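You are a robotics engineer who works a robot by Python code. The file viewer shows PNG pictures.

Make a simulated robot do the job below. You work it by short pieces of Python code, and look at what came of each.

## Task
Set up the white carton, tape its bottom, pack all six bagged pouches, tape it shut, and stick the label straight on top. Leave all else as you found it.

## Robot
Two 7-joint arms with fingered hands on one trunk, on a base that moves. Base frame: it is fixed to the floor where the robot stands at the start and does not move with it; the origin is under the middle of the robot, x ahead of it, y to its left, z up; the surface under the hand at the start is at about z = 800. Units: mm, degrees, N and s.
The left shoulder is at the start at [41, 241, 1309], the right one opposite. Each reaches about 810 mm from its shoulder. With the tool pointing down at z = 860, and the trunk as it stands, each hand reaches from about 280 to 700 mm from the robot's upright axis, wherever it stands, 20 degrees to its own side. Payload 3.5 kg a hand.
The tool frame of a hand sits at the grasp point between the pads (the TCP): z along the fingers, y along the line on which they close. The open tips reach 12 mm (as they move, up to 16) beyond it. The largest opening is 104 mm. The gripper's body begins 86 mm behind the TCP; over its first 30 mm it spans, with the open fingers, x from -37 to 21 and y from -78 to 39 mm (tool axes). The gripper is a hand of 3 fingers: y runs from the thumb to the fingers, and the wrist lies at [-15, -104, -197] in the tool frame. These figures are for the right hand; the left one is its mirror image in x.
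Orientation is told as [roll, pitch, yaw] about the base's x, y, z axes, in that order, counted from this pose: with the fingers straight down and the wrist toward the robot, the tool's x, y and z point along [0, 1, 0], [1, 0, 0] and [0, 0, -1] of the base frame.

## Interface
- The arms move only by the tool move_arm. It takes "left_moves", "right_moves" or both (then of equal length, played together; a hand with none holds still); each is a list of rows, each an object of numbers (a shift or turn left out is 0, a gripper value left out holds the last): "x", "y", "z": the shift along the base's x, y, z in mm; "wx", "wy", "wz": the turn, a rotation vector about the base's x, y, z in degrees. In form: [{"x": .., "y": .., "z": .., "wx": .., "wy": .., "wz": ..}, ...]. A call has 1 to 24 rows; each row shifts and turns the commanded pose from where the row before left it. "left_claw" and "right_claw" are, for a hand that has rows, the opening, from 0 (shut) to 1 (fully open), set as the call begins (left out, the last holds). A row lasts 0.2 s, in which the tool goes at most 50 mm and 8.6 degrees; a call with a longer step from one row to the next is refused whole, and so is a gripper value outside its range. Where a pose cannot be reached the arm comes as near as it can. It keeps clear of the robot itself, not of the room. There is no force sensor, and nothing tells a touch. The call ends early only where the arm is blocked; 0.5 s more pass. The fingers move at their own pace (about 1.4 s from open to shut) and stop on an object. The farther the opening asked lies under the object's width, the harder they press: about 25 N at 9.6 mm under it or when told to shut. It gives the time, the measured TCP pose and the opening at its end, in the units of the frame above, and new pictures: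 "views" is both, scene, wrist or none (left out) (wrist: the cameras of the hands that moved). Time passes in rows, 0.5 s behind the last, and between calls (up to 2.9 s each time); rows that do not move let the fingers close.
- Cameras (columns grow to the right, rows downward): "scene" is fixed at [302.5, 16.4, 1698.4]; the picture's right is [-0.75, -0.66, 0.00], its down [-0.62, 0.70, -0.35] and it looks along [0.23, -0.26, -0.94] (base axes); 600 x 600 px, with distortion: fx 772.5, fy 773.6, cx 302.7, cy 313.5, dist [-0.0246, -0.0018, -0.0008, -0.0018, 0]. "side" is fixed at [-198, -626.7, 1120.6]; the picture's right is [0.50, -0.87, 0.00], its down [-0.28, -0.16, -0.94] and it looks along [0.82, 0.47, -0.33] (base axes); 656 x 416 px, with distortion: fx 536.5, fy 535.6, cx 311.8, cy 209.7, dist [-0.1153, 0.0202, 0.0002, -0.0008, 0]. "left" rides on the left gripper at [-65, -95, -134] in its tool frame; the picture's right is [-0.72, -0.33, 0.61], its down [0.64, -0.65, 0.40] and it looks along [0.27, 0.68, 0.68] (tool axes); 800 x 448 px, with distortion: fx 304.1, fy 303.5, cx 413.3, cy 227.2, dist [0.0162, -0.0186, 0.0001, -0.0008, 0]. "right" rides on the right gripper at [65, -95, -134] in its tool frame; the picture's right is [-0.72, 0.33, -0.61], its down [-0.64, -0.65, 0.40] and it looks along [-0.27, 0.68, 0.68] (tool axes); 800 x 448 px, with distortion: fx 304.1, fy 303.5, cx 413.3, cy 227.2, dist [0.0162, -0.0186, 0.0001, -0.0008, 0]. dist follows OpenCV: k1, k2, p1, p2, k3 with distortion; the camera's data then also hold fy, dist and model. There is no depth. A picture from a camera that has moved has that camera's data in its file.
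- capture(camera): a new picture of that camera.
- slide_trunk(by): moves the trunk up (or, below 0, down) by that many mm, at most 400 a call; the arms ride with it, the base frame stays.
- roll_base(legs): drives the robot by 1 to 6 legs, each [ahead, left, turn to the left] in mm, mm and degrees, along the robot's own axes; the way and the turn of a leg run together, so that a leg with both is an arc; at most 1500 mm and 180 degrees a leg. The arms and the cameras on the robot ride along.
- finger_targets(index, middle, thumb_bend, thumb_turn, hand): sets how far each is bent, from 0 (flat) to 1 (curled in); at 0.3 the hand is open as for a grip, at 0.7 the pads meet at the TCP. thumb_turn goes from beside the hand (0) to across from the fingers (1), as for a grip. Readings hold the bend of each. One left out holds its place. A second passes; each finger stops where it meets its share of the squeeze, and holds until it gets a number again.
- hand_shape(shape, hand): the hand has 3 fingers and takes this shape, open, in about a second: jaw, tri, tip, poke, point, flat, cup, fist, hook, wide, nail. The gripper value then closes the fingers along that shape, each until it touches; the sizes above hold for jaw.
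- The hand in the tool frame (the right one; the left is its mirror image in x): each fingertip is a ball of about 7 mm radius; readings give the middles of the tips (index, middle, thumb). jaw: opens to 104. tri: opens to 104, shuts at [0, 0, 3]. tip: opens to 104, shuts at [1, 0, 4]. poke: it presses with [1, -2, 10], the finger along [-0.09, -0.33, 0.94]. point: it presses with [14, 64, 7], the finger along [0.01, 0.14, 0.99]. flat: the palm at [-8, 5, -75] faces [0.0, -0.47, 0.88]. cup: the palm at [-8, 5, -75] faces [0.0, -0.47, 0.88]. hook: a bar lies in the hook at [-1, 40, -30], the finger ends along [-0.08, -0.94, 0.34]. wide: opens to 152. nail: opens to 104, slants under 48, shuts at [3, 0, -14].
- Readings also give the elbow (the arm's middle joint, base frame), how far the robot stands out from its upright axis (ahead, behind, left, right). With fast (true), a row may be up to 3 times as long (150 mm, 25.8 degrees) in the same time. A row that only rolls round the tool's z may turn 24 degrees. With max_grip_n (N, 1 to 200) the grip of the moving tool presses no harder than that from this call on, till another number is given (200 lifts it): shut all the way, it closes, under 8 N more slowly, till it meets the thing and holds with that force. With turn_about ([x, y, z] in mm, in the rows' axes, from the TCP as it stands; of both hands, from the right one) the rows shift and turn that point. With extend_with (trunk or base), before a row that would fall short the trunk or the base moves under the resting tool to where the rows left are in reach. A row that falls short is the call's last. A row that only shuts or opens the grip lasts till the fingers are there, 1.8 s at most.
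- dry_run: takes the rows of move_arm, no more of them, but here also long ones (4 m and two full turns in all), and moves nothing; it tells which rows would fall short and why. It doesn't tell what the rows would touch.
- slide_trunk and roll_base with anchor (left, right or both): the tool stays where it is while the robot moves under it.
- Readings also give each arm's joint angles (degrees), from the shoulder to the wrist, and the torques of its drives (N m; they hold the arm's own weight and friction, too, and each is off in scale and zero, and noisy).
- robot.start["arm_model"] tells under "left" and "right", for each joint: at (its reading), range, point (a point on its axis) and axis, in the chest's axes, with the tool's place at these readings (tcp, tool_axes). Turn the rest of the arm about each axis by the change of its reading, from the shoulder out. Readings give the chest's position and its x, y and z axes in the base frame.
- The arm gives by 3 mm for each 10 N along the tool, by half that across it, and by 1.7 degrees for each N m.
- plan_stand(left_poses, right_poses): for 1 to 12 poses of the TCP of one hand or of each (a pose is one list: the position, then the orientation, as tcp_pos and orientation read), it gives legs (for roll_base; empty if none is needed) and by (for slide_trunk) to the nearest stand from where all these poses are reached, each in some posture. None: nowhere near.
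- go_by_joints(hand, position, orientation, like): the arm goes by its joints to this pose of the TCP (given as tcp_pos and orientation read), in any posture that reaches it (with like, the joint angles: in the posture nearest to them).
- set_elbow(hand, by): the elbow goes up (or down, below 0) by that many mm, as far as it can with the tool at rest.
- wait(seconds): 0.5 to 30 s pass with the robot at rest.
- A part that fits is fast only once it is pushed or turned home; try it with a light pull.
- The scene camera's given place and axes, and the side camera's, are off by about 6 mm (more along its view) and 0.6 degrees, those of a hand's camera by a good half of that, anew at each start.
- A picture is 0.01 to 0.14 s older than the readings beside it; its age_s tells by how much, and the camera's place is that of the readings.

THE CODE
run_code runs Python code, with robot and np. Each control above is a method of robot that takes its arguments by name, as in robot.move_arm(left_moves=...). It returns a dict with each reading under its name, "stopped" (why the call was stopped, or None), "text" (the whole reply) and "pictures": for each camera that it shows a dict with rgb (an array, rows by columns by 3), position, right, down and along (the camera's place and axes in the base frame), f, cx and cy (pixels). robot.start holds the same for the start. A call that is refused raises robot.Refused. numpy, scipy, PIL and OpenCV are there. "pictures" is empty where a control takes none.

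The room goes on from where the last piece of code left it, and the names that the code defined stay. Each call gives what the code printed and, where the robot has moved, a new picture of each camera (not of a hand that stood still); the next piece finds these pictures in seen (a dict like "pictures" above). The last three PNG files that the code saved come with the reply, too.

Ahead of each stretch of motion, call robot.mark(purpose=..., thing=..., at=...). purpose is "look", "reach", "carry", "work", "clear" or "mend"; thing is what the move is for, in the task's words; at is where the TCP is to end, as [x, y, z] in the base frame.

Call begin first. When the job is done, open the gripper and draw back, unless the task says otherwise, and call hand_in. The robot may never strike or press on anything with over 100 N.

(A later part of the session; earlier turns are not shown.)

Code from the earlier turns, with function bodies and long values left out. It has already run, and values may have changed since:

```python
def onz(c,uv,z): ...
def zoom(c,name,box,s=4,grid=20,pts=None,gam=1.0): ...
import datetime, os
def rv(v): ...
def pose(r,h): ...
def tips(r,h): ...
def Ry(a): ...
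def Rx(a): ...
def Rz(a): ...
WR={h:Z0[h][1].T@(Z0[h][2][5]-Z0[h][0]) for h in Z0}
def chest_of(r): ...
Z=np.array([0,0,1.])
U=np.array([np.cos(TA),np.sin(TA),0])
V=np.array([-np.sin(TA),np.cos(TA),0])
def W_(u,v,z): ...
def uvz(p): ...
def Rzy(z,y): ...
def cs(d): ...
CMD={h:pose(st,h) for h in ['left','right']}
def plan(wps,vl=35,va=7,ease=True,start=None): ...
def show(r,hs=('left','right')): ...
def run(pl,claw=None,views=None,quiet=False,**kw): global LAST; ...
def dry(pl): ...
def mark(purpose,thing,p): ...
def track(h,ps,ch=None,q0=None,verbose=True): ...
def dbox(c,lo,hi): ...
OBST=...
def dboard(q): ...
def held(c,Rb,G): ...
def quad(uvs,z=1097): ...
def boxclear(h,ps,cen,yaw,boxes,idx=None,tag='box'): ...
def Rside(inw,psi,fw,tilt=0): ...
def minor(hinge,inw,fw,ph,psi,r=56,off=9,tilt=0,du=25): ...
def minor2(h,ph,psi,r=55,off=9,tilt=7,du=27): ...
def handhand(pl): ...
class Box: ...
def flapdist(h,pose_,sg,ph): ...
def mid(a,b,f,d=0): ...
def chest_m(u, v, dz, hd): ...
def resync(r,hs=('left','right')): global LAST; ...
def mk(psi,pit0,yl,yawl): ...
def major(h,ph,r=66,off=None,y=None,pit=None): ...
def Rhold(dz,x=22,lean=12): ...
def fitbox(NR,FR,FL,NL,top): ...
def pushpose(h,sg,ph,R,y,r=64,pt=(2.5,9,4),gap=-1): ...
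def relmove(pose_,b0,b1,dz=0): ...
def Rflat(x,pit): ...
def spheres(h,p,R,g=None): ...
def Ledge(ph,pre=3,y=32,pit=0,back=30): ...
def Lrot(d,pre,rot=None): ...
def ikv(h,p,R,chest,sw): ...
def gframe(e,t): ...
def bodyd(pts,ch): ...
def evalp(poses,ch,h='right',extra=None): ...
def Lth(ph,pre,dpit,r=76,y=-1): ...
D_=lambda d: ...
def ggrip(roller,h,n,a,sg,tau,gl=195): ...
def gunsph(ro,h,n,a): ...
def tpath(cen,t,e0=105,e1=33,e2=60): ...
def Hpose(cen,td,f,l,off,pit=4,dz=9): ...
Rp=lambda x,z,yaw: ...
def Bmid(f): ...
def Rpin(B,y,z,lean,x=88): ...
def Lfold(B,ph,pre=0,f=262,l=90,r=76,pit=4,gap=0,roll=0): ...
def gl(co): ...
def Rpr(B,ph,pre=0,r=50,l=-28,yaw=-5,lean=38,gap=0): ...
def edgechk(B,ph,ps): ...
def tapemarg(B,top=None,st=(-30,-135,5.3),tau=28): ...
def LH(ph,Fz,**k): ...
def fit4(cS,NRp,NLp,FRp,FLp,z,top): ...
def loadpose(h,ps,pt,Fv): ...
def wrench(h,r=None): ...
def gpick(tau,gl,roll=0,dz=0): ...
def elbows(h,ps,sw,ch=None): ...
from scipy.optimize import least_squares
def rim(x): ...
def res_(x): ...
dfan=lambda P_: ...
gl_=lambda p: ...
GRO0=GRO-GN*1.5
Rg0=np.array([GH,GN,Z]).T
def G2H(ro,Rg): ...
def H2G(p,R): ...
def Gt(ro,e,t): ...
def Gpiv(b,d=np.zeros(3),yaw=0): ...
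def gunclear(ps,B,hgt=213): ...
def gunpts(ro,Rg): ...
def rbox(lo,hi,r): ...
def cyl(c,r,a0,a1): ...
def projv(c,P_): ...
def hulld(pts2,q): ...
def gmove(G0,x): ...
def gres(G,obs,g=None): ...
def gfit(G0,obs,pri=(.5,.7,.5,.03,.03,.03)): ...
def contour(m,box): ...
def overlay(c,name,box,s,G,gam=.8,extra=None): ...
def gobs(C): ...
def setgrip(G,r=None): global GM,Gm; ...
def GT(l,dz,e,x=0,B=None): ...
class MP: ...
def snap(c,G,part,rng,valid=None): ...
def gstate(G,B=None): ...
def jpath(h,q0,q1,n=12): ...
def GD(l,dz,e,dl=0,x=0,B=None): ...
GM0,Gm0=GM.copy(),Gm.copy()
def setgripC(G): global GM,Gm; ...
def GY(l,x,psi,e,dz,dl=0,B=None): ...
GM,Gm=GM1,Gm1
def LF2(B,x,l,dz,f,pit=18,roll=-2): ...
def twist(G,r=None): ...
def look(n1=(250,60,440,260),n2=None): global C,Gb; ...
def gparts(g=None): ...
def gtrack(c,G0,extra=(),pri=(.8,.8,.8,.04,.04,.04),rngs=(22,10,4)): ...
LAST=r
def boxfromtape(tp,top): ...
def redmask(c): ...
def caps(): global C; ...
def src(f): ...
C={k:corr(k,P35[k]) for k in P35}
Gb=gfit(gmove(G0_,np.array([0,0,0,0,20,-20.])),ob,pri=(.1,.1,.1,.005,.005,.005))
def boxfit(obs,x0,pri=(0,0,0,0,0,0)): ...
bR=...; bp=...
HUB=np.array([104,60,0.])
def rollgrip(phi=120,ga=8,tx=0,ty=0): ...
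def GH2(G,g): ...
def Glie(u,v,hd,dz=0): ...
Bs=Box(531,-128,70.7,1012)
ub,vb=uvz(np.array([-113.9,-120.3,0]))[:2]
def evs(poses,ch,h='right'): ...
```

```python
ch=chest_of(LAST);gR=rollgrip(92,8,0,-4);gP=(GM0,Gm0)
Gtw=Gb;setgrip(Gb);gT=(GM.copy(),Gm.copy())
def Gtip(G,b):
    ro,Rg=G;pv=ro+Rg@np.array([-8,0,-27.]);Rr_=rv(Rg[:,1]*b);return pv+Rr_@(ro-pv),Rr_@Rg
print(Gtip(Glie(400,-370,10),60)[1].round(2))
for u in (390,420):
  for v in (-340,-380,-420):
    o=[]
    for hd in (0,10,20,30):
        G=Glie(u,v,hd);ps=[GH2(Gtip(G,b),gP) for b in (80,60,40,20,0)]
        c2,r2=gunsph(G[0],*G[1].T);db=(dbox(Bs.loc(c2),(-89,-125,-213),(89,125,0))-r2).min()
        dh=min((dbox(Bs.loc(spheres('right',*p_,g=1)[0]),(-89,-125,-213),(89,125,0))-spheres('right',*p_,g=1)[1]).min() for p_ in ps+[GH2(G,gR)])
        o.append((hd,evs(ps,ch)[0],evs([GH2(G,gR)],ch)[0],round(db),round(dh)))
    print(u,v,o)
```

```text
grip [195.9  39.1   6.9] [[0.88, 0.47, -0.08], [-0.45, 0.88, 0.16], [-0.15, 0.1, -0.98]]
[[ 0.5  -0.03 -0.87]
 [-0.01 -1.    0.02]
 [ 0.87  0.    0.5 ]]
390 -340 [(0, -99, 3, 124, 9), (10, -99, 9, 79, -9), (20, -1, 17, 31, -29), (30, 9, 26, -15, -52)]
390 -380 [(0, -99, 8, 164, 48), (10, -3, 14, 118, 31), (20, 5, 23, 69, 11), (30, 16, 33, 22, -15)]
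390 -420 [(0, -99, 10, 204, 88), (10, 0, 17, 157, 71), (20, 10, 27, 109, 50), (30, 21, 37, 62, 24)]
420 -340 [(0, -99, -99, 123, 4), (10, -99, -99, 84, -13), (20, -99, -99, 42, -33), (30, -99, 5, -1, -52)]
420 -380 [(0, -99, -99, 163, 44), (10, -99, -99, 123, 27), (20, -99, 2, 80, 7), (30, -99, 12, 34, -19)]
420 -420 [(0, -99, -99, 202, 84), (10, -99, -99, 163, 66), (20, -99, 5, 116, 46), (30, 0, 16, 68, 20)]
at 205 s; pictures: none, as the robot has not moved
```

```python
def HP(u,v,z,e,psi,g=None,tilt=0):
    """hand pose with the TCP at u,v,z; the nominal gun at elevation e, travel direction psi (deg from U), rolled by tilt about that direction"""
    g=g or gP;t=D_(psi);Rg=rv(t*tilt)@np.array(gframe(e,t)).T;return W_(u,v,z),Rg@g[0]
def gchk(ps,gs,B,ch=None,hgt=213,L=126):
    ch=ch or chest_of(LAST)
    for g in gs:
        o=[]
        for p,R in ps:
            Rg=R@g[0].T;ro=p-Rg@g[1];c2,r2=gunsph(ro,*Rg.T);q=uvz(c2)
            o.append([(dbox(B.loc(c2),(-89,-L,-hgt),(89,L,0))-r2).min(),(bodyd(c2,ch)-r2).min(),(dbox(q,*OBST['table'])-r2).min(),(dboard(q)-r2).min()])
        o=np.array(o).round().astype(int);print('gun box',o[:,0].tolist(),'\n   body',o[:,1].tolist(),'table',o[:,2].min(),'board',o[:,3].min())
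def hchk(h,ps,B,g=None,hgt=213,L=126,ch=None):
    ch=ch or chest_of(LAST);o=[]
    for p,R in ps:
        c,rad=spheres(h,p,R,g);q=uvz(c);o.append([(dbox(B.loc(c),(-89,-L,-hgt),(89,L,0))-rad).min(),(bodyd(c,ch)-rad).min(),(dbox(q,*OBST['table'])-rad).min(),(dboard(q)-rad).min()])
    o=np.array(o).round().astype(int);print(h,'box',o[:,0].tolist(),'body',o[:,1].min(),'table',o[:,2].min(),'board',o[:,3].min())
p,R=CMD['right'];Rg=R@GM0.T;print('nominal now',[np.array([a@U,a@V,a[2]]).round(2).tolist() for a in Rg.T])
chN=chest_m(ub+110,vb,-30,-6.2)
for k in ((420,-420,20),(440,-420,15),(450,-430,20),(480,-430,15),(531,-430,10.6)):
    G=Glie(*k);print(k,evs([GH2(Gtip(G,b),gP) for b in (80,60,40,20,0)],chN),evs([GH2(G,gR)],chN))
GL1=Glie(430,-425,18)
hang=GH2(Gtip(GL1,80),gP);print(uvz(hang[0]))
dB=rv(Z*-6.2)@np.array([110.,0,0])
wR=[HP(185,-140,985,5,172),HP(222,-225,1025,38,170),HP(290,-330,1055,68,150),(hang[0]-dB+Z*35,hang[1])]
pl=plan({'right':wR},vl=30,va=7)
print(len(pl['right']));gchk(pl['right'],[gT,gP],Bs);hchk('right',pl['right'],Bs);track('right',pl['right']);print(evs(pl['right'],chest_of(LAST)))
```

```text
nominal now [[-0.89, 0.12, -0.44], [-0.44, 0.02, 0.9], [-0.12, -0.99, -0.04]]
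(420, -420, 20) (19, [25, 19, 26, 40, 36]) (25, [25])
(440, -420, 15) (22, [27, 22, 30, 39, 37]) (26, [26])
(450, -430, 20) (24, [29, 24, 31, 44, 41]) (29, [29])
(480, -430, 15) (21, [31, 29, 38, 44, 23]) (31, [31])
(531, -430, 10.6) (-99, None) (0, [0])
[ 437.36 -461.5  1005.85]
23
gun box [36, 41, 47, 56, 66, 75, 78, 74, 69, 66, 59, 52, 52, 59, 73, 90, 102, 106, 113, 116, 121, 128, 133] 
   body [36, 35, 37, 41, 47, 55, 68, 85, 104, 125, 146, 172, 199, 218, 219, 227, 235, 244, 254, 265, 276, 289, 295] table 44 board 319
gun box [25, 19, 14, 12, 12, 13, 14, 16, 24, 36, 53, 72, 92, 111, 129, 146, 163, 180, 197, 213, 228, 240, 246] 
   body [50, 45, 41, 39, 39, 43, 50, 62, 76, 93, 113, 138, 164, 190, 214, 234, 253, 273, 293, 313, 316, 317, 318] table 53 board 315
right box [97, 109, 122, 135, 144, 154, 159, 150, 143, 140, 139, 136, 136, 141, 152, 167, 181, 192, 205, 219, 233, 248, 255] body 97 table 77 board 371
right [(45, 35, 2), (45, 35, 4), (45, 35, 4), (45, 35, 5), (45, 36, 5), (45, 37, 5), (50, 40, 6), (55, 42, 6), (60, 44, 5), (65, 47, 5), (65, 47, 5), (65, 44, 5), (65, 41, 4), (65, 38, 4), (65, 35, 4), (65, 33, 6), (60, 30, 5), (55, 28, 4), (50, 25, 5), (40, 23, 8), (30, 21, 7), (15, 20, 11), (10, 18, 10)] [-28.  -4.  19. 124.  49.   7.  52.]
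(20, [41, 40, 39, 39, 40, 40, 41, 43, 45, 48, 47, 44, 42, 39, 36, 33, 31, 28, 26, 24, 22, 20, 20])
at 205 s; pictures: none, as the robot has not moved
```

```python
def elb(h,ps,ch=None,sws=(20,35,50,65)):
    ch=ch or chest_of(LAST)
    for p,R in ps:
        k=ikv(h,p,R,ch,np.array(sws,float))
        print('  ',None if k is None else [(uvz(e).round().astype(int).tolist(),int(min(dfan(e+(k[4]-e)*f) for f in (0,.5,1))),int(m)) for e,m in zip(k[2],k[1].max(0))])
wR=[HP(185,-140,985,5,172),HP(222,-220,1025,38,168),HP(290,-320,1060,72,148)]
pl=plan({'right':wR},vl=30,va=7);n=len(pl['right']);print(n)
elb('right',pl['right'][3::4]+pl['right'][-1:]);print('after roll');elb('right',[(wR[-1][0]+dB,wR[-1][1]),hang]+[GH2(Gtip(GL1,b),gP) for b in (40,0)]+[GH2(GL1,gR)],chN)
gchk(pl['right'],[gT,gP],Bs);gchk([(wR[-1][0]+dB,wR[-1][1])],[gT,gP],Bs,chN)
pm,Rm=pose(LAST,'left')
wL=[(pm-Bs.y*9+Z*0,Rm),(pm-Bs.y*14+Z*8,Rm),(pm-Bs.y*14+Z*42,Rm)]
plL=plan({'left':wL},vl=7,va=2);print(len(plL['left']))
```

```text
16
   [([1, -427, 982], 328, 26), ([25, -462, 992], 307, 32), ([55, -488, 1009], 283, 36), ([90, -505, 1029], 247, 38)]
   [([-52, -442, 985], 292, 35), ([-32, -484, 996], 292, 40), ([-4, -519, 1013], 282, 43), ([32, -545, 1033], 260, 43)]
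   [([-107, -438, 995], 268, 32), ([-94, -489, 1007], 268, 42), ([-70, -534, 1024], 268, 42), ([-36, -569, 1046], 268, 42)]
   [([-140, -428, 1005], 263, 29), ([-134, -484, 1019], 263, 30), ([-114, -536, 1038], 263, 30), ([-83, -580, 1062], 263, 30)]
   [([-140, -428, 1005], 263, 29), ([-134, -484, 1019], 263, 30), ([-114, -536, 1038], 263, 30), ([-83, -580, 1062], 263, 30)]
after roll
   [([-30, -429, 1007], 217, 29), ([-22, -486, 1020], 217, 29), ([0, -537, 1040], 217, 29), ([34, -580, 1063], 211, 29)]
   [([-53, -419, 1016], 227, 26), ([-46, -478, 1029], 227, 26), ([-25, -532, 1047], 227, 26), ([10, -578, 1069], 227, 26)]
   [([96, -457, 987], 233, 27), ([113, -511, 1009], 206, 27), ([138, -556, 1040], 178, 27), ([171, -589, 1078], 137, 15)]
   [([251, -410, 1023], 236, 34), ([264, -443, 1038], 203, 34), ([280, -470, 1060], 176, 34), ([299, -489, 1088], 161, 35)]
   [([233, -420, 1014], 233, 17), ([247, -457, 1031], 195, 14), ([265, -487, 1056], 165, 13), ([285, -508, 1087], 146, 14)]
gun box [36, 41, 47, 56, 67, 75, 77, 72, 68, 64, 59, 55, 54, 58, 64, 69] 
   body [36, 35, 37, 41, 47, 56, 69, 86, 105, 124, 144, 165, 189, 204, 207, 208] table 44 board 319
gun box [25, 18, 14, 12, 12, 13, 14, 16, 25, 37, 53, 71, 88, 104, 119, 125] 
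   body [50, 45, 41, 39, 39, 43, 51, 63, 77, 94, 112, 132, 155, 180, 206, 220] table 54 board 315
gun box [1] 
   body [202] table 67 board 258
gun box [84] 
   body [212] table 50 board 237
10
at 205 s; pictures: none, as the robot has not moved
```

```python
def pad(ps,n,front=False,h=None): return ([CMD[h]]*(n-len(ps))+list(ps)) if front else (list(ps)+[ps[-1]]*(n-len(ps)))
wR=[HP(185,-140,985,5,172),HP(222,-225,1025,38,168),HP(295,-385,1060,74,135)]
pl=plan({'right':wR},vl=30,va=7);n=len(pl['right'])
gchk([(wR[-1][0]+dB,wR[-1][1])],[gT,gP],Bs,chN);print(evs(pl['right'],chest_of(LAST)))
pl['left']=pad(plL['left'],n)
mark('mend','tape gun twisted in the grip; carton tipped',wR[-1][0])
r=run(pl);print(r['right_fingertips'],r['right_elbow'])
```

```text
gun box [47] 
   body [235] table 70 board 247
gun box [150] 
   body [248] table 49 board 243
(29, [41, 40, 39, 39, 39, 40, 41, 43, 45, 48, 47, 45, 42, 39, 37, 34, 31, 29])
right uvz [ 295.47 -384.41 1058.8 ] xyz [ 212.9 -435.6 1058.8] err [ 0.58  0.48 -1.2 ] [1.03 0.26 0.07] gap 14.6 q [-29, 44, -13, 115, 52, 49, 64]
left uvz [ 434.16   13.83 1028.8 ] xyz [ 428.2  -73.  1028.8] err [ 2.09 -3.97  5.6 ] [-1.69 -0.86 -0.98] gap 95.9 q [78, 44, -81, 93, 97, -40, -38]
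[[7.4, 10.5, 4.4], [-11.1, 8.6, 1.3], [-2.8, -21.2, 2.7]] [-219.7, -558.6, 1077.0]
at 210 s; pictures: scene, right, left, side
```

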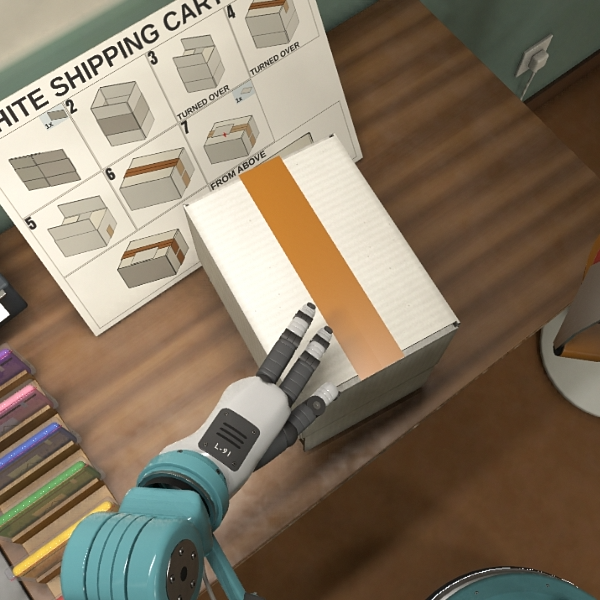

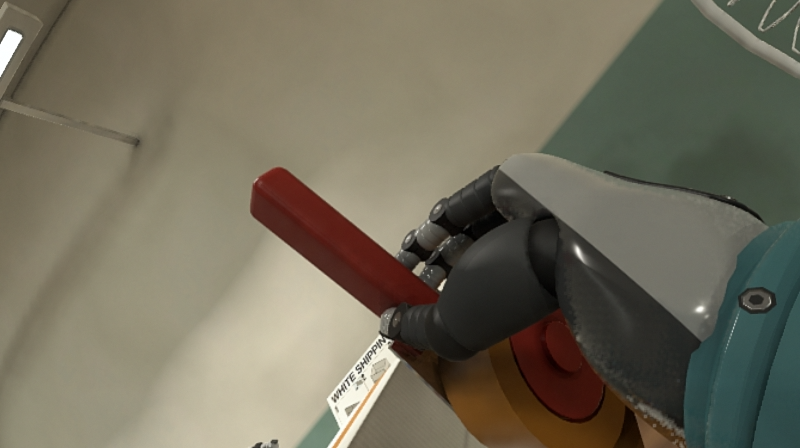

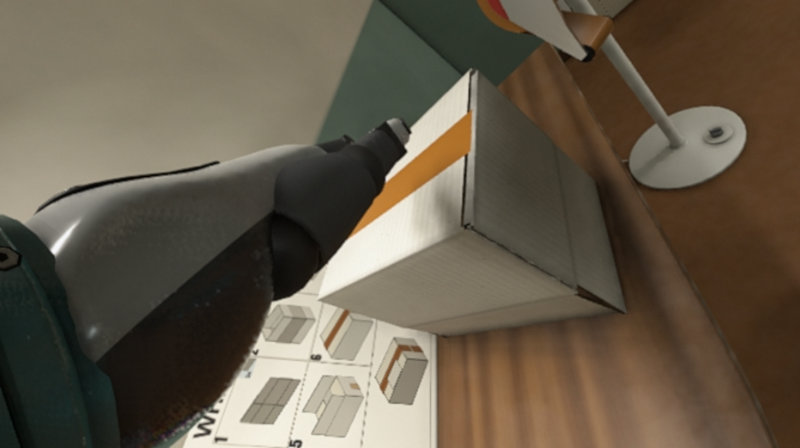

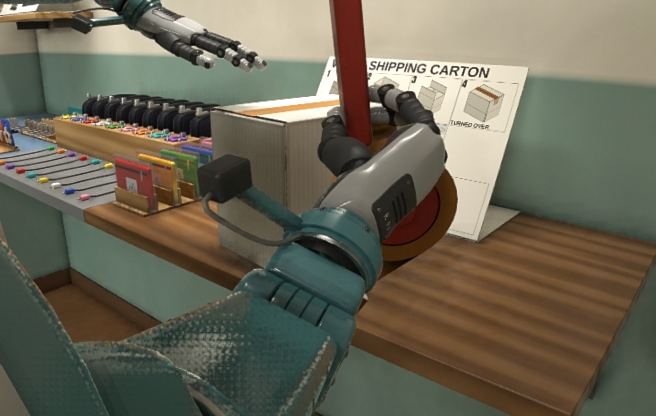

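```python
resync(r,('left',));caps();P36=dict(C)
p,R=pose(LAST,'right');Rg=R@GM0.T;G0_=(p-Rg@Gm0,Rg);hc=contour(redmask(C['right']),(120,100,372,340))
Gb=gtrack(C['right'],G0_,pri=(.3,.5,.5,.02,.01,.01));print('twist',twist(Gb),uvz(Gb[0]))
overlay(C['right'],'a.png',(220,140,640,448),2.6,Gb,.7);overlay(C['left'],'b.png',(440,0,660,120),5,Gb,.8);overlay(C['side'],'c.png',(280,0,500,320),3.5,Gb,.8)
```

```text
gun shift [ 1.3  8.   0.8  0.8  1.  -2.7] rms 2.0 [43, 8, 8, 9]
twist [ 0.8  1.  -2.7] [ 310.25 -387.81  864.28]
at 210 s; pictures: a.png, b.png, c.png
```

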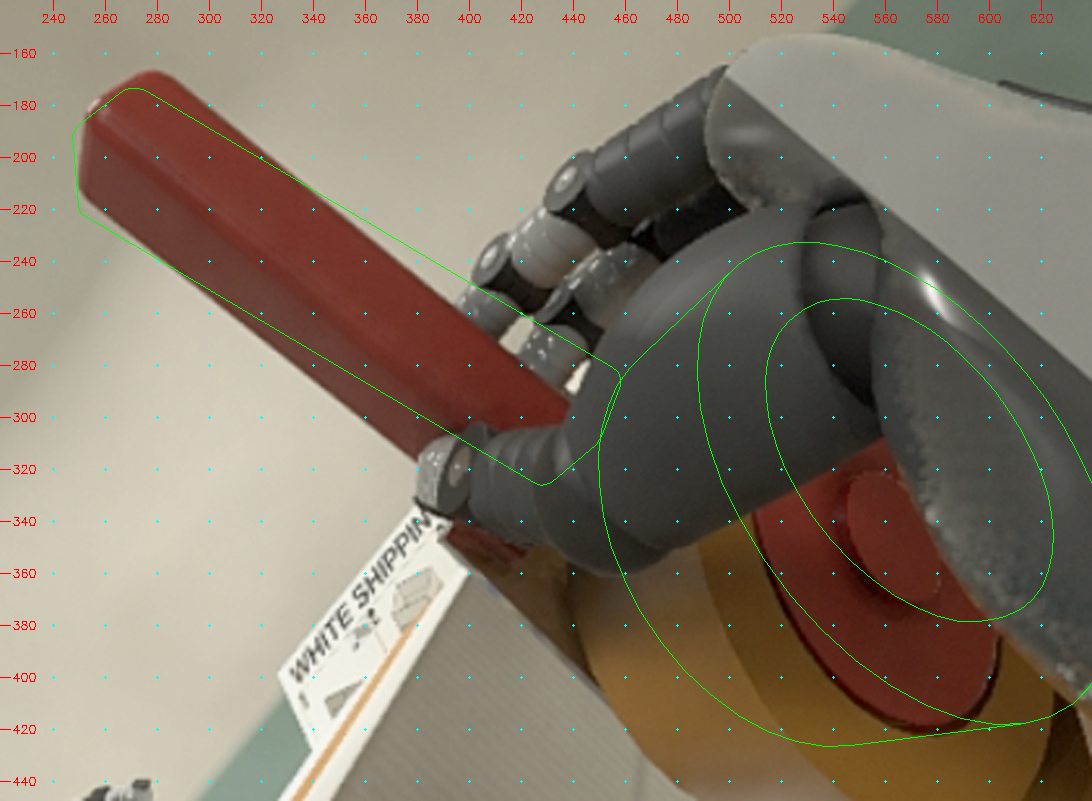

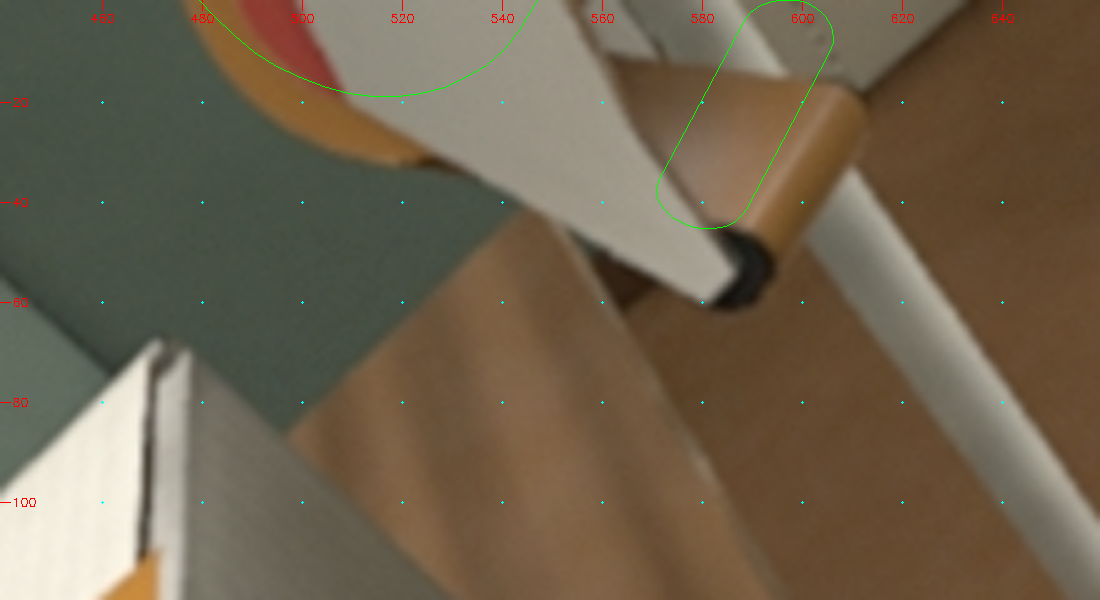

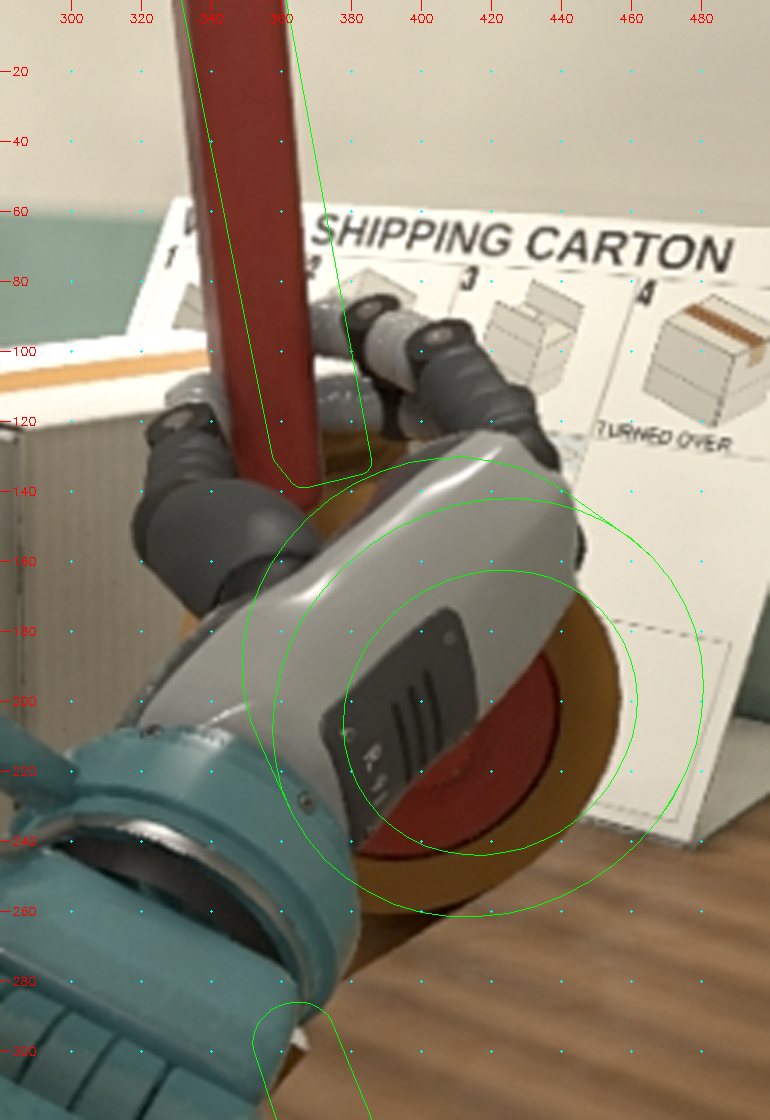

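```python
ob=[(C['right'],'handle',hc),(C['right'],'handle',[(420,289),(380,316)]),(C['right'],'hub',[(511,345),(530,388),(560,413),(580,419),(600,405),(603,390)]),
(C['side'],'hub',[(439,205),(430,225),(410,239),(390,244)]),(C['side'],'roll',[(457,205),(450,228),(447,172)]),(C['side'],'handle',[(329,2),(361,2),(336,60),(365,60)]),
(C['left'],'roller',[(612,22),(594,56),(585,61)]),(C['left'],'roll',[(480,5),(497,25),(515,32)])]
Gb=gfit(G0_,ob,pri=(.1,.1,.1,.005,.005,.005));print('twist',twist(Gb),'roller',uvz(Gb[0]),[np.array([a@U,a@V,a[2]]).round(2).tolist() for a in Gb[1].T])
setgrip(Gb);gT=(GM.copy(),Gm.copy());print(((tips(LAST,'right')-Gb[0])@Gb[1]).round(1))
overlay(C['right'],'a.png',(220,140,640,448),2,Gb,.7);overlay(C['left'],'b.png',(440,0,660,120),3,Gb,.8)
```

```text
shift [-1.2 -1.  -2.7  1.5  9.5 -6.6] rms 1.14
twist [ 1.5  9.5 -6.6] roller [ 316.38 -350.04  862.08] [[-0.22, -0.02, 0.98], [0.72, -0.67, 0.15], [-0.65, -0.74, -0.16]]
grip [197.1  37.5   7.1] [[0.98, 0.12, 0.17], [-0.11, 0.99, -0.04], [0.17, -0.03, -0.99]]
[[206.3  46.9   3.8]
 [187.5  47.2   3.8]
 [192.4  16.6   4.5]]
at 210 s; pictures: a.png, b.png
```

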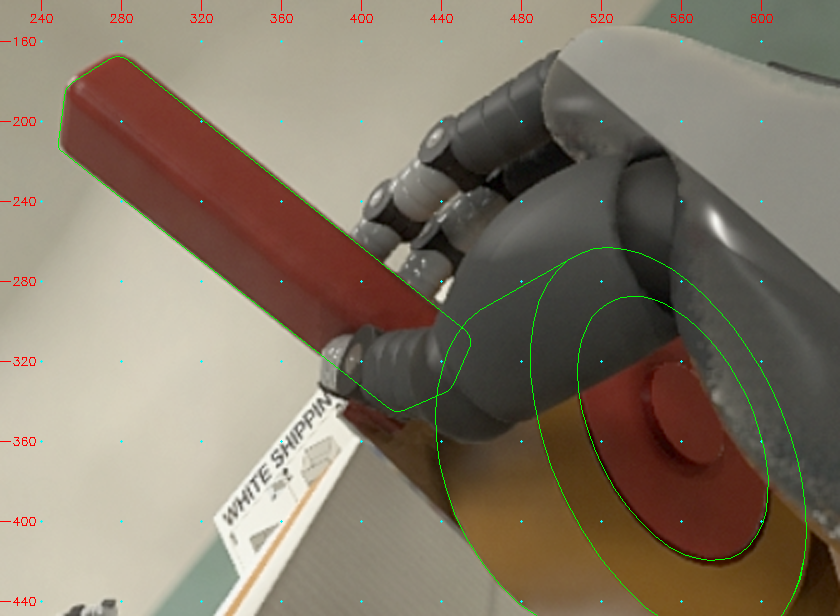

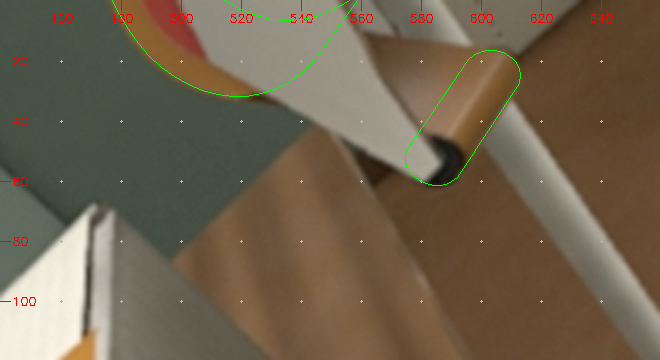

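```python
mark('mend','tape gun: lay it down to take it anew',CMD['right'][0]+dB)
r=robot.roll_base(legs=[[110,0,0]]);resync(r);show(r);print(r['robot x, y, heading'],r['stands out'],r['right_elbow'],dfan(np.array(r['right_elbow'])))
def Gtip(G,b,dz=0):
    ro,Rg=G;pv=ro+Rg@np.array([-11,0,-27.]);Rr_=rv(Rg[:,1]*b);return pv+Rr_@(ro-pv)+Z*dz,Rr_@Rg
GL1=Glie(432,-428,13)
wR=[GH2(Gtip(GL1,b,dz),gT) for b,dz in ((88,22),(82,1),(66,0),(50,0),(34,0),(17,0),(0,0))]
pl=plan({'right':wR},vl=30,va=7);print(len(pl['right']))
gchk(pl['right'],[gT],Bs);hchk('right',pl['right'],Bs);print(evs(pl['right'],chest_of(LAST)));dry(pl)
```

```text
left uvz [ 542.44   24.33 1028.6 ] xyz [ 536.4  -84.3 1028.6] err [0. 0. 0.] [0. 0. 0.] gap 95.9 q [77, 44, -81, 93, 97, -40, -38]
right uvz [ 405.24 -374.73 1059.4 ] xyz [ 322.4 -448.  1059.4] err [0. 0. 0.] [0. 0. 0.] gap 14.6 q [-29, 44, -13, 115, 52, 49, 64]
[-11.4, -130.9, -6.1] [579.0, 240.0, 499.0, 522.0] [-109.8, -568.4, 1078.8] 271.9070007585515
20
gun box [129, 159, 183, 201, 212, 217, 217, 216, 216, 210, 197, 184, 173, 165, 161, 159, 159, 160, 160, 159] 
   body [271, 288, 304, 318, 320, 318, 318, 319, 321, 323, 325, 328, 330, 333, 336, 340, 343, 346, 350, 352] table -1 board 48
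right box [171, 197, 217, 231, 239, 240, 227, 210, 195, 183, 167, 153, 141, 132, 120, 103, 87, 74, 66, 62] body 120 table 20 board 83
(11, [28, 26, 24, 22, 21, 20, 20, 19, 17, 16, 18, 21, 25, 31, 37, 37, 35, 35, 40, 39])
every row is in reach
right fingertips at the last pose, as now bent (base frame): [[544.0, -548.0, 832.0], [527.0, -547.0, 832.0], [534.0, -516.0, 833.0]]
at 211 s; pictures: scene, right, left, side
```

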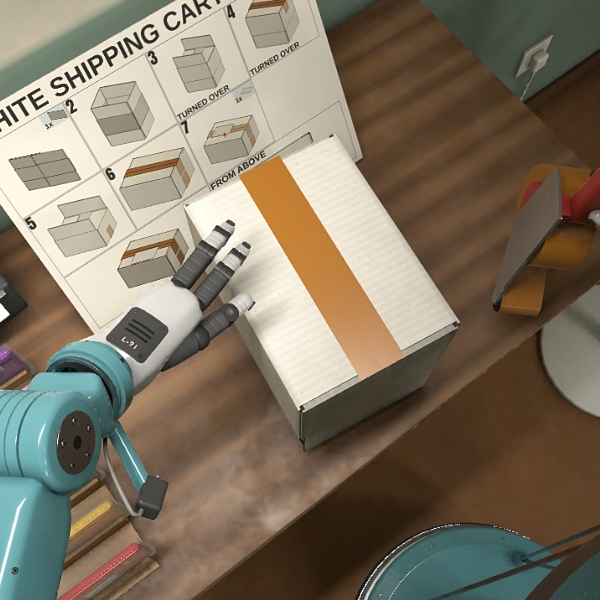

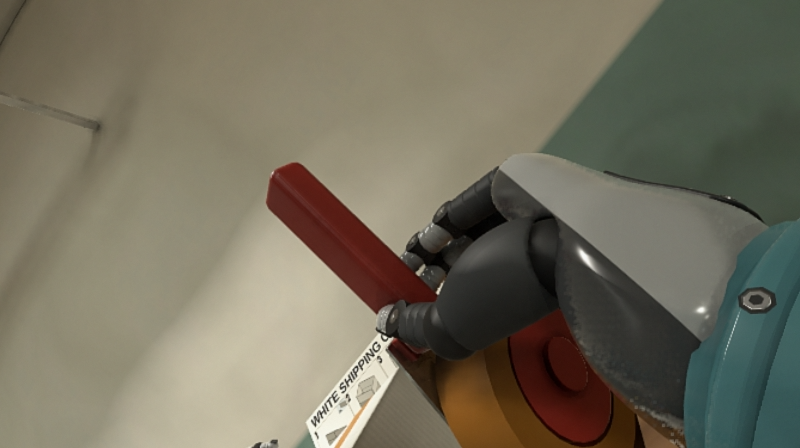

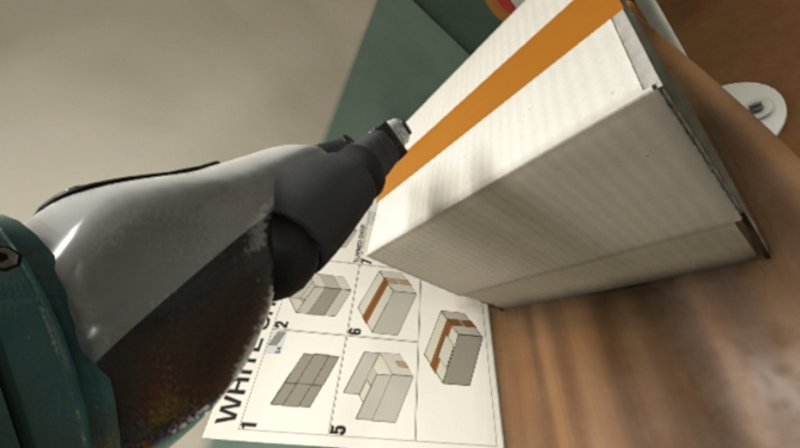

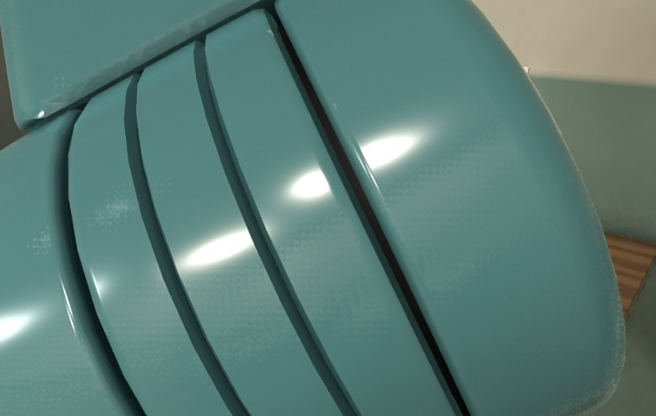

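```python
caps();p,R=pose(LAST,'right');Rg=R@gT[0].T;G0_=(p-Rg@gT[1],Rg);hc=contour(redmask(C['right']),(120,100,372,340))
ob=[(C['right'],'handle',hc),(C['right'],'handle',[(420,279),(380,314)]),(C['right'],'hub',[(509,345),(524,395),(560,434),(590,445),(611,425),(611,400)])]
Gb=gfit(G0_,ob,pri=(.3,.3,.3,.01,.005,.01));print('twist',twist(Gb),'roller',uvz(Gb[0]))
overlay(C['right'],'a.png',(220,140,640,448),2,Gb,.7);overlay(C['scene'],'b.png',(460,140,600,340),4,Gb,.8)
```

```text
shift [ 0.2 -1.2  0.3  1.  -2.9 -7.7] rms 0.72
twist [  3.3   6.5 -14.1] roller [ 398.49 -330.9   863.55]
at 211 s; pictures: a.png, b.png
```

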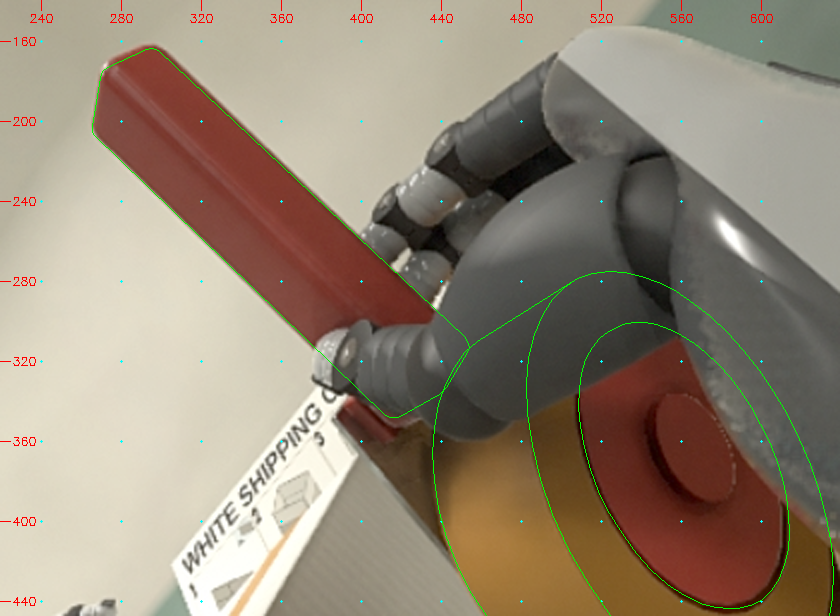

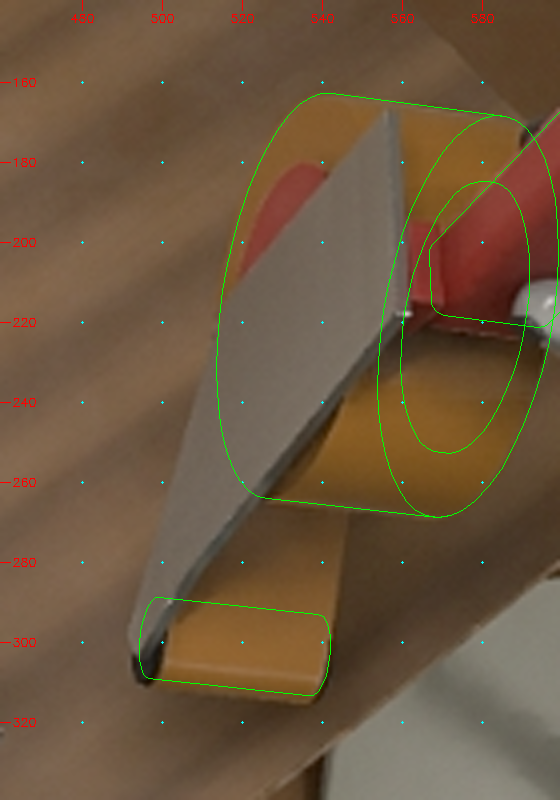

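```python
setgrip(gmove(Gb,np.array([0,0,0,0,0,4.])));gT=(GM.copy(),Gm.copy())
wR=[GH2(Gtip(GL1,b,dz),gT) for b,dz in ((88,22),(82,1),(66,0),(50,0),(34,0),(17,0),(0,0))]
pl=plan({'right':wR},vl=28,va=7);print(len(pl['right']),evs(pl['right'],chest_of(LAST)))
mark('mend','tape gun: lay it down to take it anew',wR[-1][0])
r=run(pl);print(r['right_fingertips'],dfan(np.array(r['right_elbow'])))
```

```text
grip [196.8  38.3   7.1] [[0.96, 0.18, 0.21], [-0.18, 0.98, -0.04], [0.22, 0.0, -0.98]]
20 (8, [28, 27, 26, 25, 24, 24, 24, 22, 20, 19, 20, 22, 26, 31, 37, 41, 38, 37, 41, 43])
right uvz [ 632.71 -419.38  838.7 ] xyz [ 536.4 -537.1  838.7] err [0.63 1.54 3.63] [ 0.03  0.03 -0.26] gap 14.6 q [35, 11, -14, 66, 162, 77, -93]
[[5.7, 12.7, 3.8], [-9.9, 9.5, 1.5], [1.3, -19.4, 3.2]] 241.6748878640145
at 216 s; pictures: scene, right, side
```

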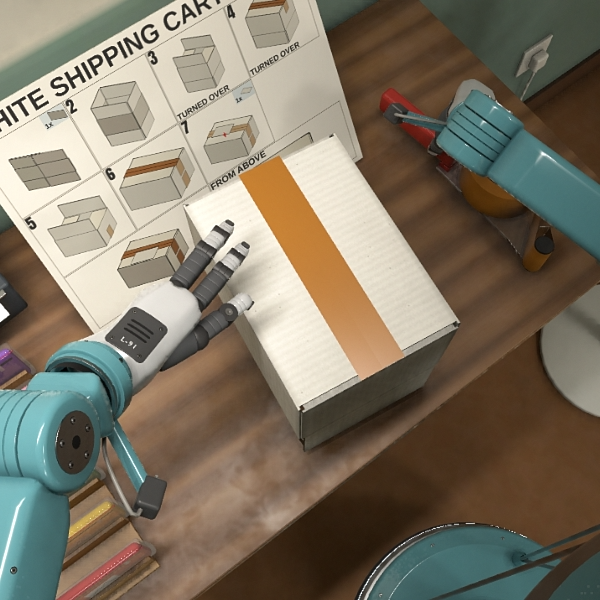

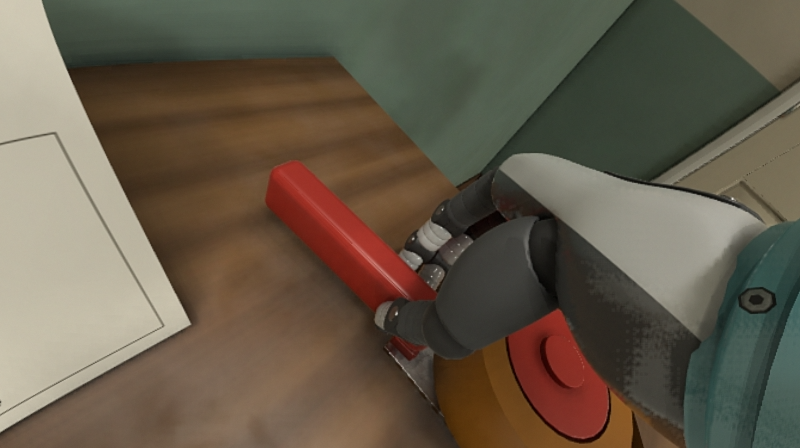

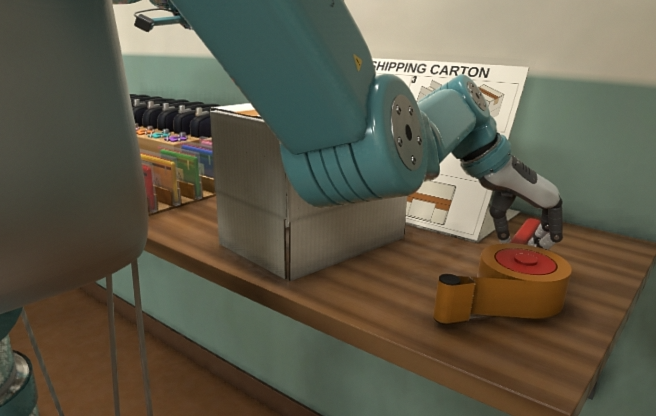

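```python
caps();P37=dict(C);hc=contour(redmask(C['right']),(120,100,372,340))
zoom(C['side'],'a.png',(420,200,600,340),6,20,None,.8)
ob=[(C['right'],'handle',hc),(C['right'],'hub',[(507,345),(522,392),(558,430),(588,441),(609,422),(609,400)]),(C['side'],'hub',[(495,257),(557,265),(526,248),(526,274)])]
Gb=gfit(GL1,ob,pri=(.05,.05,.5,.5,.5,.01));print('roller',uvz(Gb[0]),'hub',uvz(Gb[0]+Gb[1]@HUB),np.degrees(np.arctan2(Gb[1][:,0]@V,Gb[1][:,0]@U)))
overlay(C['right'],'b.png',(220,140,640,448),2,Gb,.7)
Bs=fit4(C['scene'],(459,323),(300.5,407),(332.5,135.5),(185.5,205),1012,1012)
def branches(h,ps,ch=None,sws=(20,35,50,65,80)):
    ch=ch or chest_of(LAST)
    for p,R in ps:
        k=ikv(h,p,R,ch,np.array(sws,float))
        if k is None: print('  out of reach');continue
        print('  ',[k[1][b].round().astype(int).tolist() for b in (0,1)],[k[0][b][2].round().astype(int).tolist() for b in (0,1)],round(k[5]))
for phi,tx,ty in ((92,0,-4),(92,12,-4),(80,10,-4),(70,10,0)):
    g=rollgrip(phi,8,tx,ty);print(phi,tx,ty);branches('right',[GH2(Gb,g),GH2(Gt(Bs.P(0,-137,-50),100,Bs.y),g)])
```

```text
shift [  1.6  10.7  -0.1 -23.7   2.7  -2.1] rms 3.08
roller [ 437.35 -435.74  803.77] hub [ 548.86 -469.08  833.27] 11.535179908275822
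[ 527.3 -129.  1012. ] 71.0 [[ -86.   120.4    0. ]
 [  86.   117.5    0. ]
 [ -85.2 -118.3    0. ]
 [  85.2 -119.6    0. ]]
92 0 -4
   [[18, 12, 8, 6, 7], [18, 12, 4, -11, -6]] [[38, 20, -50, 66, -20, -107, 116], [38, 20, -50, 66, 160, 107, -64]] 519
   [[32, 38, 35, 7, -3], [15, 13, 5, -6, 17]] [[56, 19, -46, 48, 129, -20, 13], [56, 19, -46, 48, -51, 20, -167]] 554
92 12 -4
   [[25, 18, 13, 10, 9], [25, 18, 10, -3, -14]] [[31, 24, -49, 75, -26, -102, 124], [31, 24, -49, 75, 154, 102, -56]] 494
   [[31, 22, -3, -3, 22], [-6, -2, 9, 23, 35]] [[55, 16, -48, 41, 167, -24, -17], [55, 16, -48, 41, -13, 24, 163]] 564
80 10 -4
   [[31, 24, 18, 14, 13], [31, 24, 12, 0, -14]] [[27, 27, -46, 81, -28, -97, 112], [27, 27, -46, 81, 152, 97, -68]] 477
   [[21, 4, -15, 1, 19], [21, 21, 21, 21, 21]] [[59, 10, -49, 23, 179, -39, -39], [59, 10, -49, 23, -1, 39, 141]] 580
70 10 0
   [[36, 31, 25, 22, 20], [27, 18, 9, -2, -13]] [[23, 31, -41, 88, -25, -90, 101], [23, 31, -41, 88, 155, 90, -79]] 456
  out of reach
at 216 s; pictures: a.png, b.png
```

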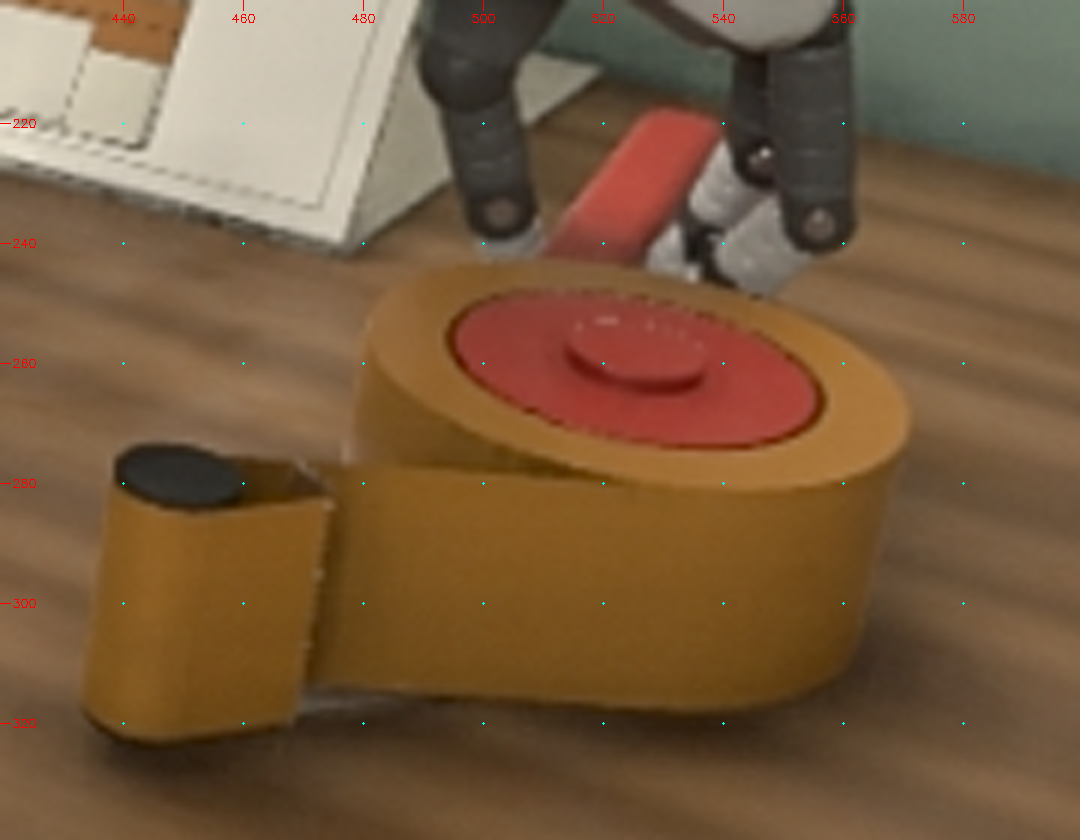

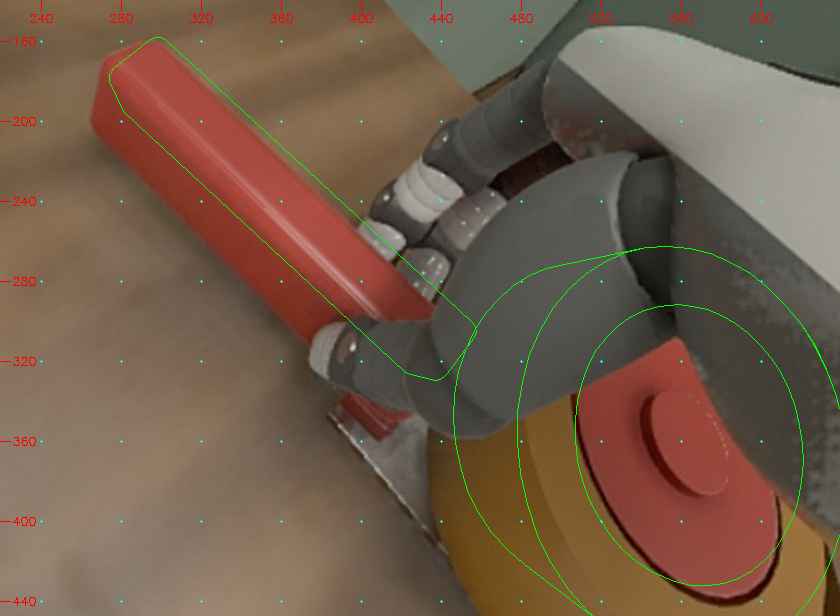

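```python
ob=[(C['right'],'handle',[(265,200),(269,170),(293,161),(302,163),(360,222),(400,259),(320,258),(370,305)]),(C['right'],'hub',[(506,345),(522,392),(558,430),(588,439),(608,422),(608,400)]),
(C['side'],'hub',[(494,256),(557,267),(520,248),(535,274)]),(C['side'],'roll',[(481,254),(571,269),(540,318)]),(C['side'],(0,0,25),(449,279))]
Gb=gfit(GL1,ob,pri=(.05,.05,.5,.5,.5,.01));print('roller',uvz(Gb[0]),'hub',uvz(Gb[0]+Gb[1]@HUB),np.degrees(np.arctan2(Gb[1][:,0]@V,Gb[1][:,0]@U)))
print(uvz(onz(C['side'],(525.5,261),854)),uvz(onz(C['right'],(562,360),858)))
overlay(C['right'],'b.png',(220,140,640,448),2,Gb,.7);overlay(C['side'],'a.png',(420,200,600,340),4,Gb,.8)
```

```text
shift [ 3.9 -0.3  1.7  3.   0.3 -4.9] rms 0.92
roller [ 435.67 -410.03  830.89] hub [ 547.06 -454.76  828.06] 8.063335963905763
[ 542.53 -458.06  854.  ] [ 548.76 -453.77  858.  ]
at 216 s; pictures: b.png, a.png
```

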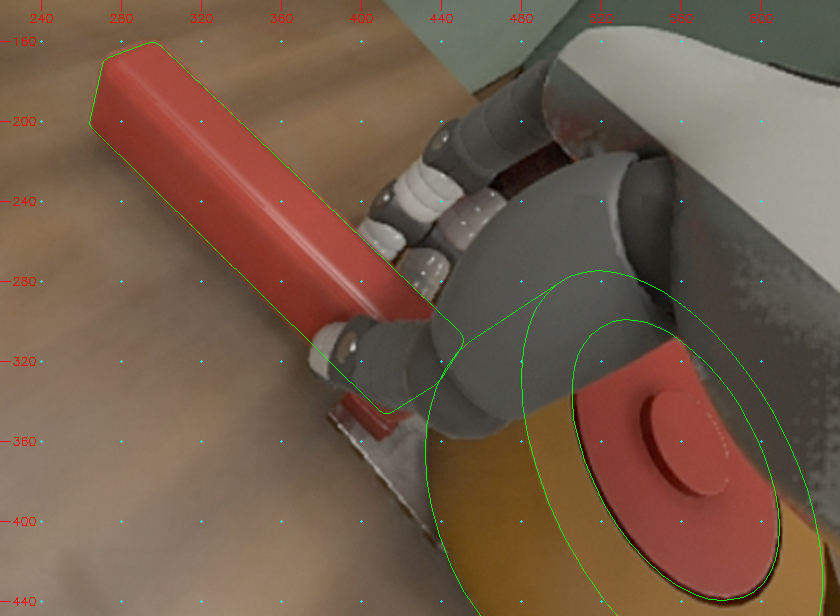

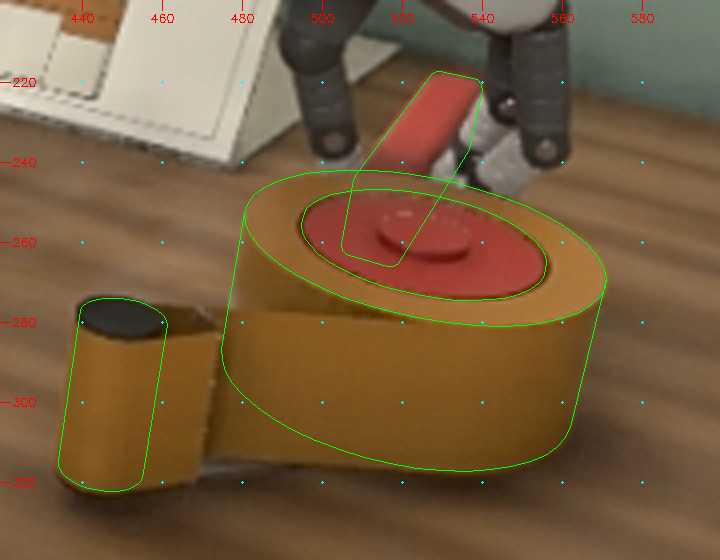

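```python
GL1=Glie(435.7,-410.5,8.1);gR=rollgrip(92,7,6,-3)
tg=GH2(GL1,gR)
mark('mend','tape gun: take it by the roll',tg[0])
r=robot.hand_shape(shape='wide',hand='right');LAST=r;show(r,('right',));print(r['right_fingertips'])
pl=plan({'right':[mid(CMD['right'],tg,.5,Z*10+GL1[1][:,1]*6),tg]},vl=30,va=7);print(len(pl['right']))
tl=np.array(r['right_fingertips'])
for p,R in pl['right']:
    q=(p+tl@R.T-GL1[0])@GL1[1]-HUB;print(np.hypot(q[:,0],q[:,1]).round(),q[:,2].round())
d=dry(pl)
```

```text
right uvz [ 631.81 -419.46  835.9 ] xyz [ 535.5 -537.   835.9] err [-0.27  1.64  0.83] [-0.1  -0.3  -0.06] gap 147.4 q [34, 11, -14, 66, 162, 77, -92]
[[6.2, 81.9, -12.6], [-11.1, 81.0, -10.8], [0.2, -79.8, -12.1]]
5
[119. 107. 111.] [26. 20. 23.]
[103.  94.  97.] [32. 27. 28.]
[90. 83. 88.] [33. 29. 27.]
[82. 80. 82.] [30. 26. 22.]
[81. 81. 80.] [27. 23. 17.]
every row is in reach
right fingertips at the last pose, as now bent (base frame): [[443.0, -636.0, 855.0], [426.0, -633.0, 852.0], [453.0, -473.0, 845.0]]
at 217 s; pictures: scene, right, side
```

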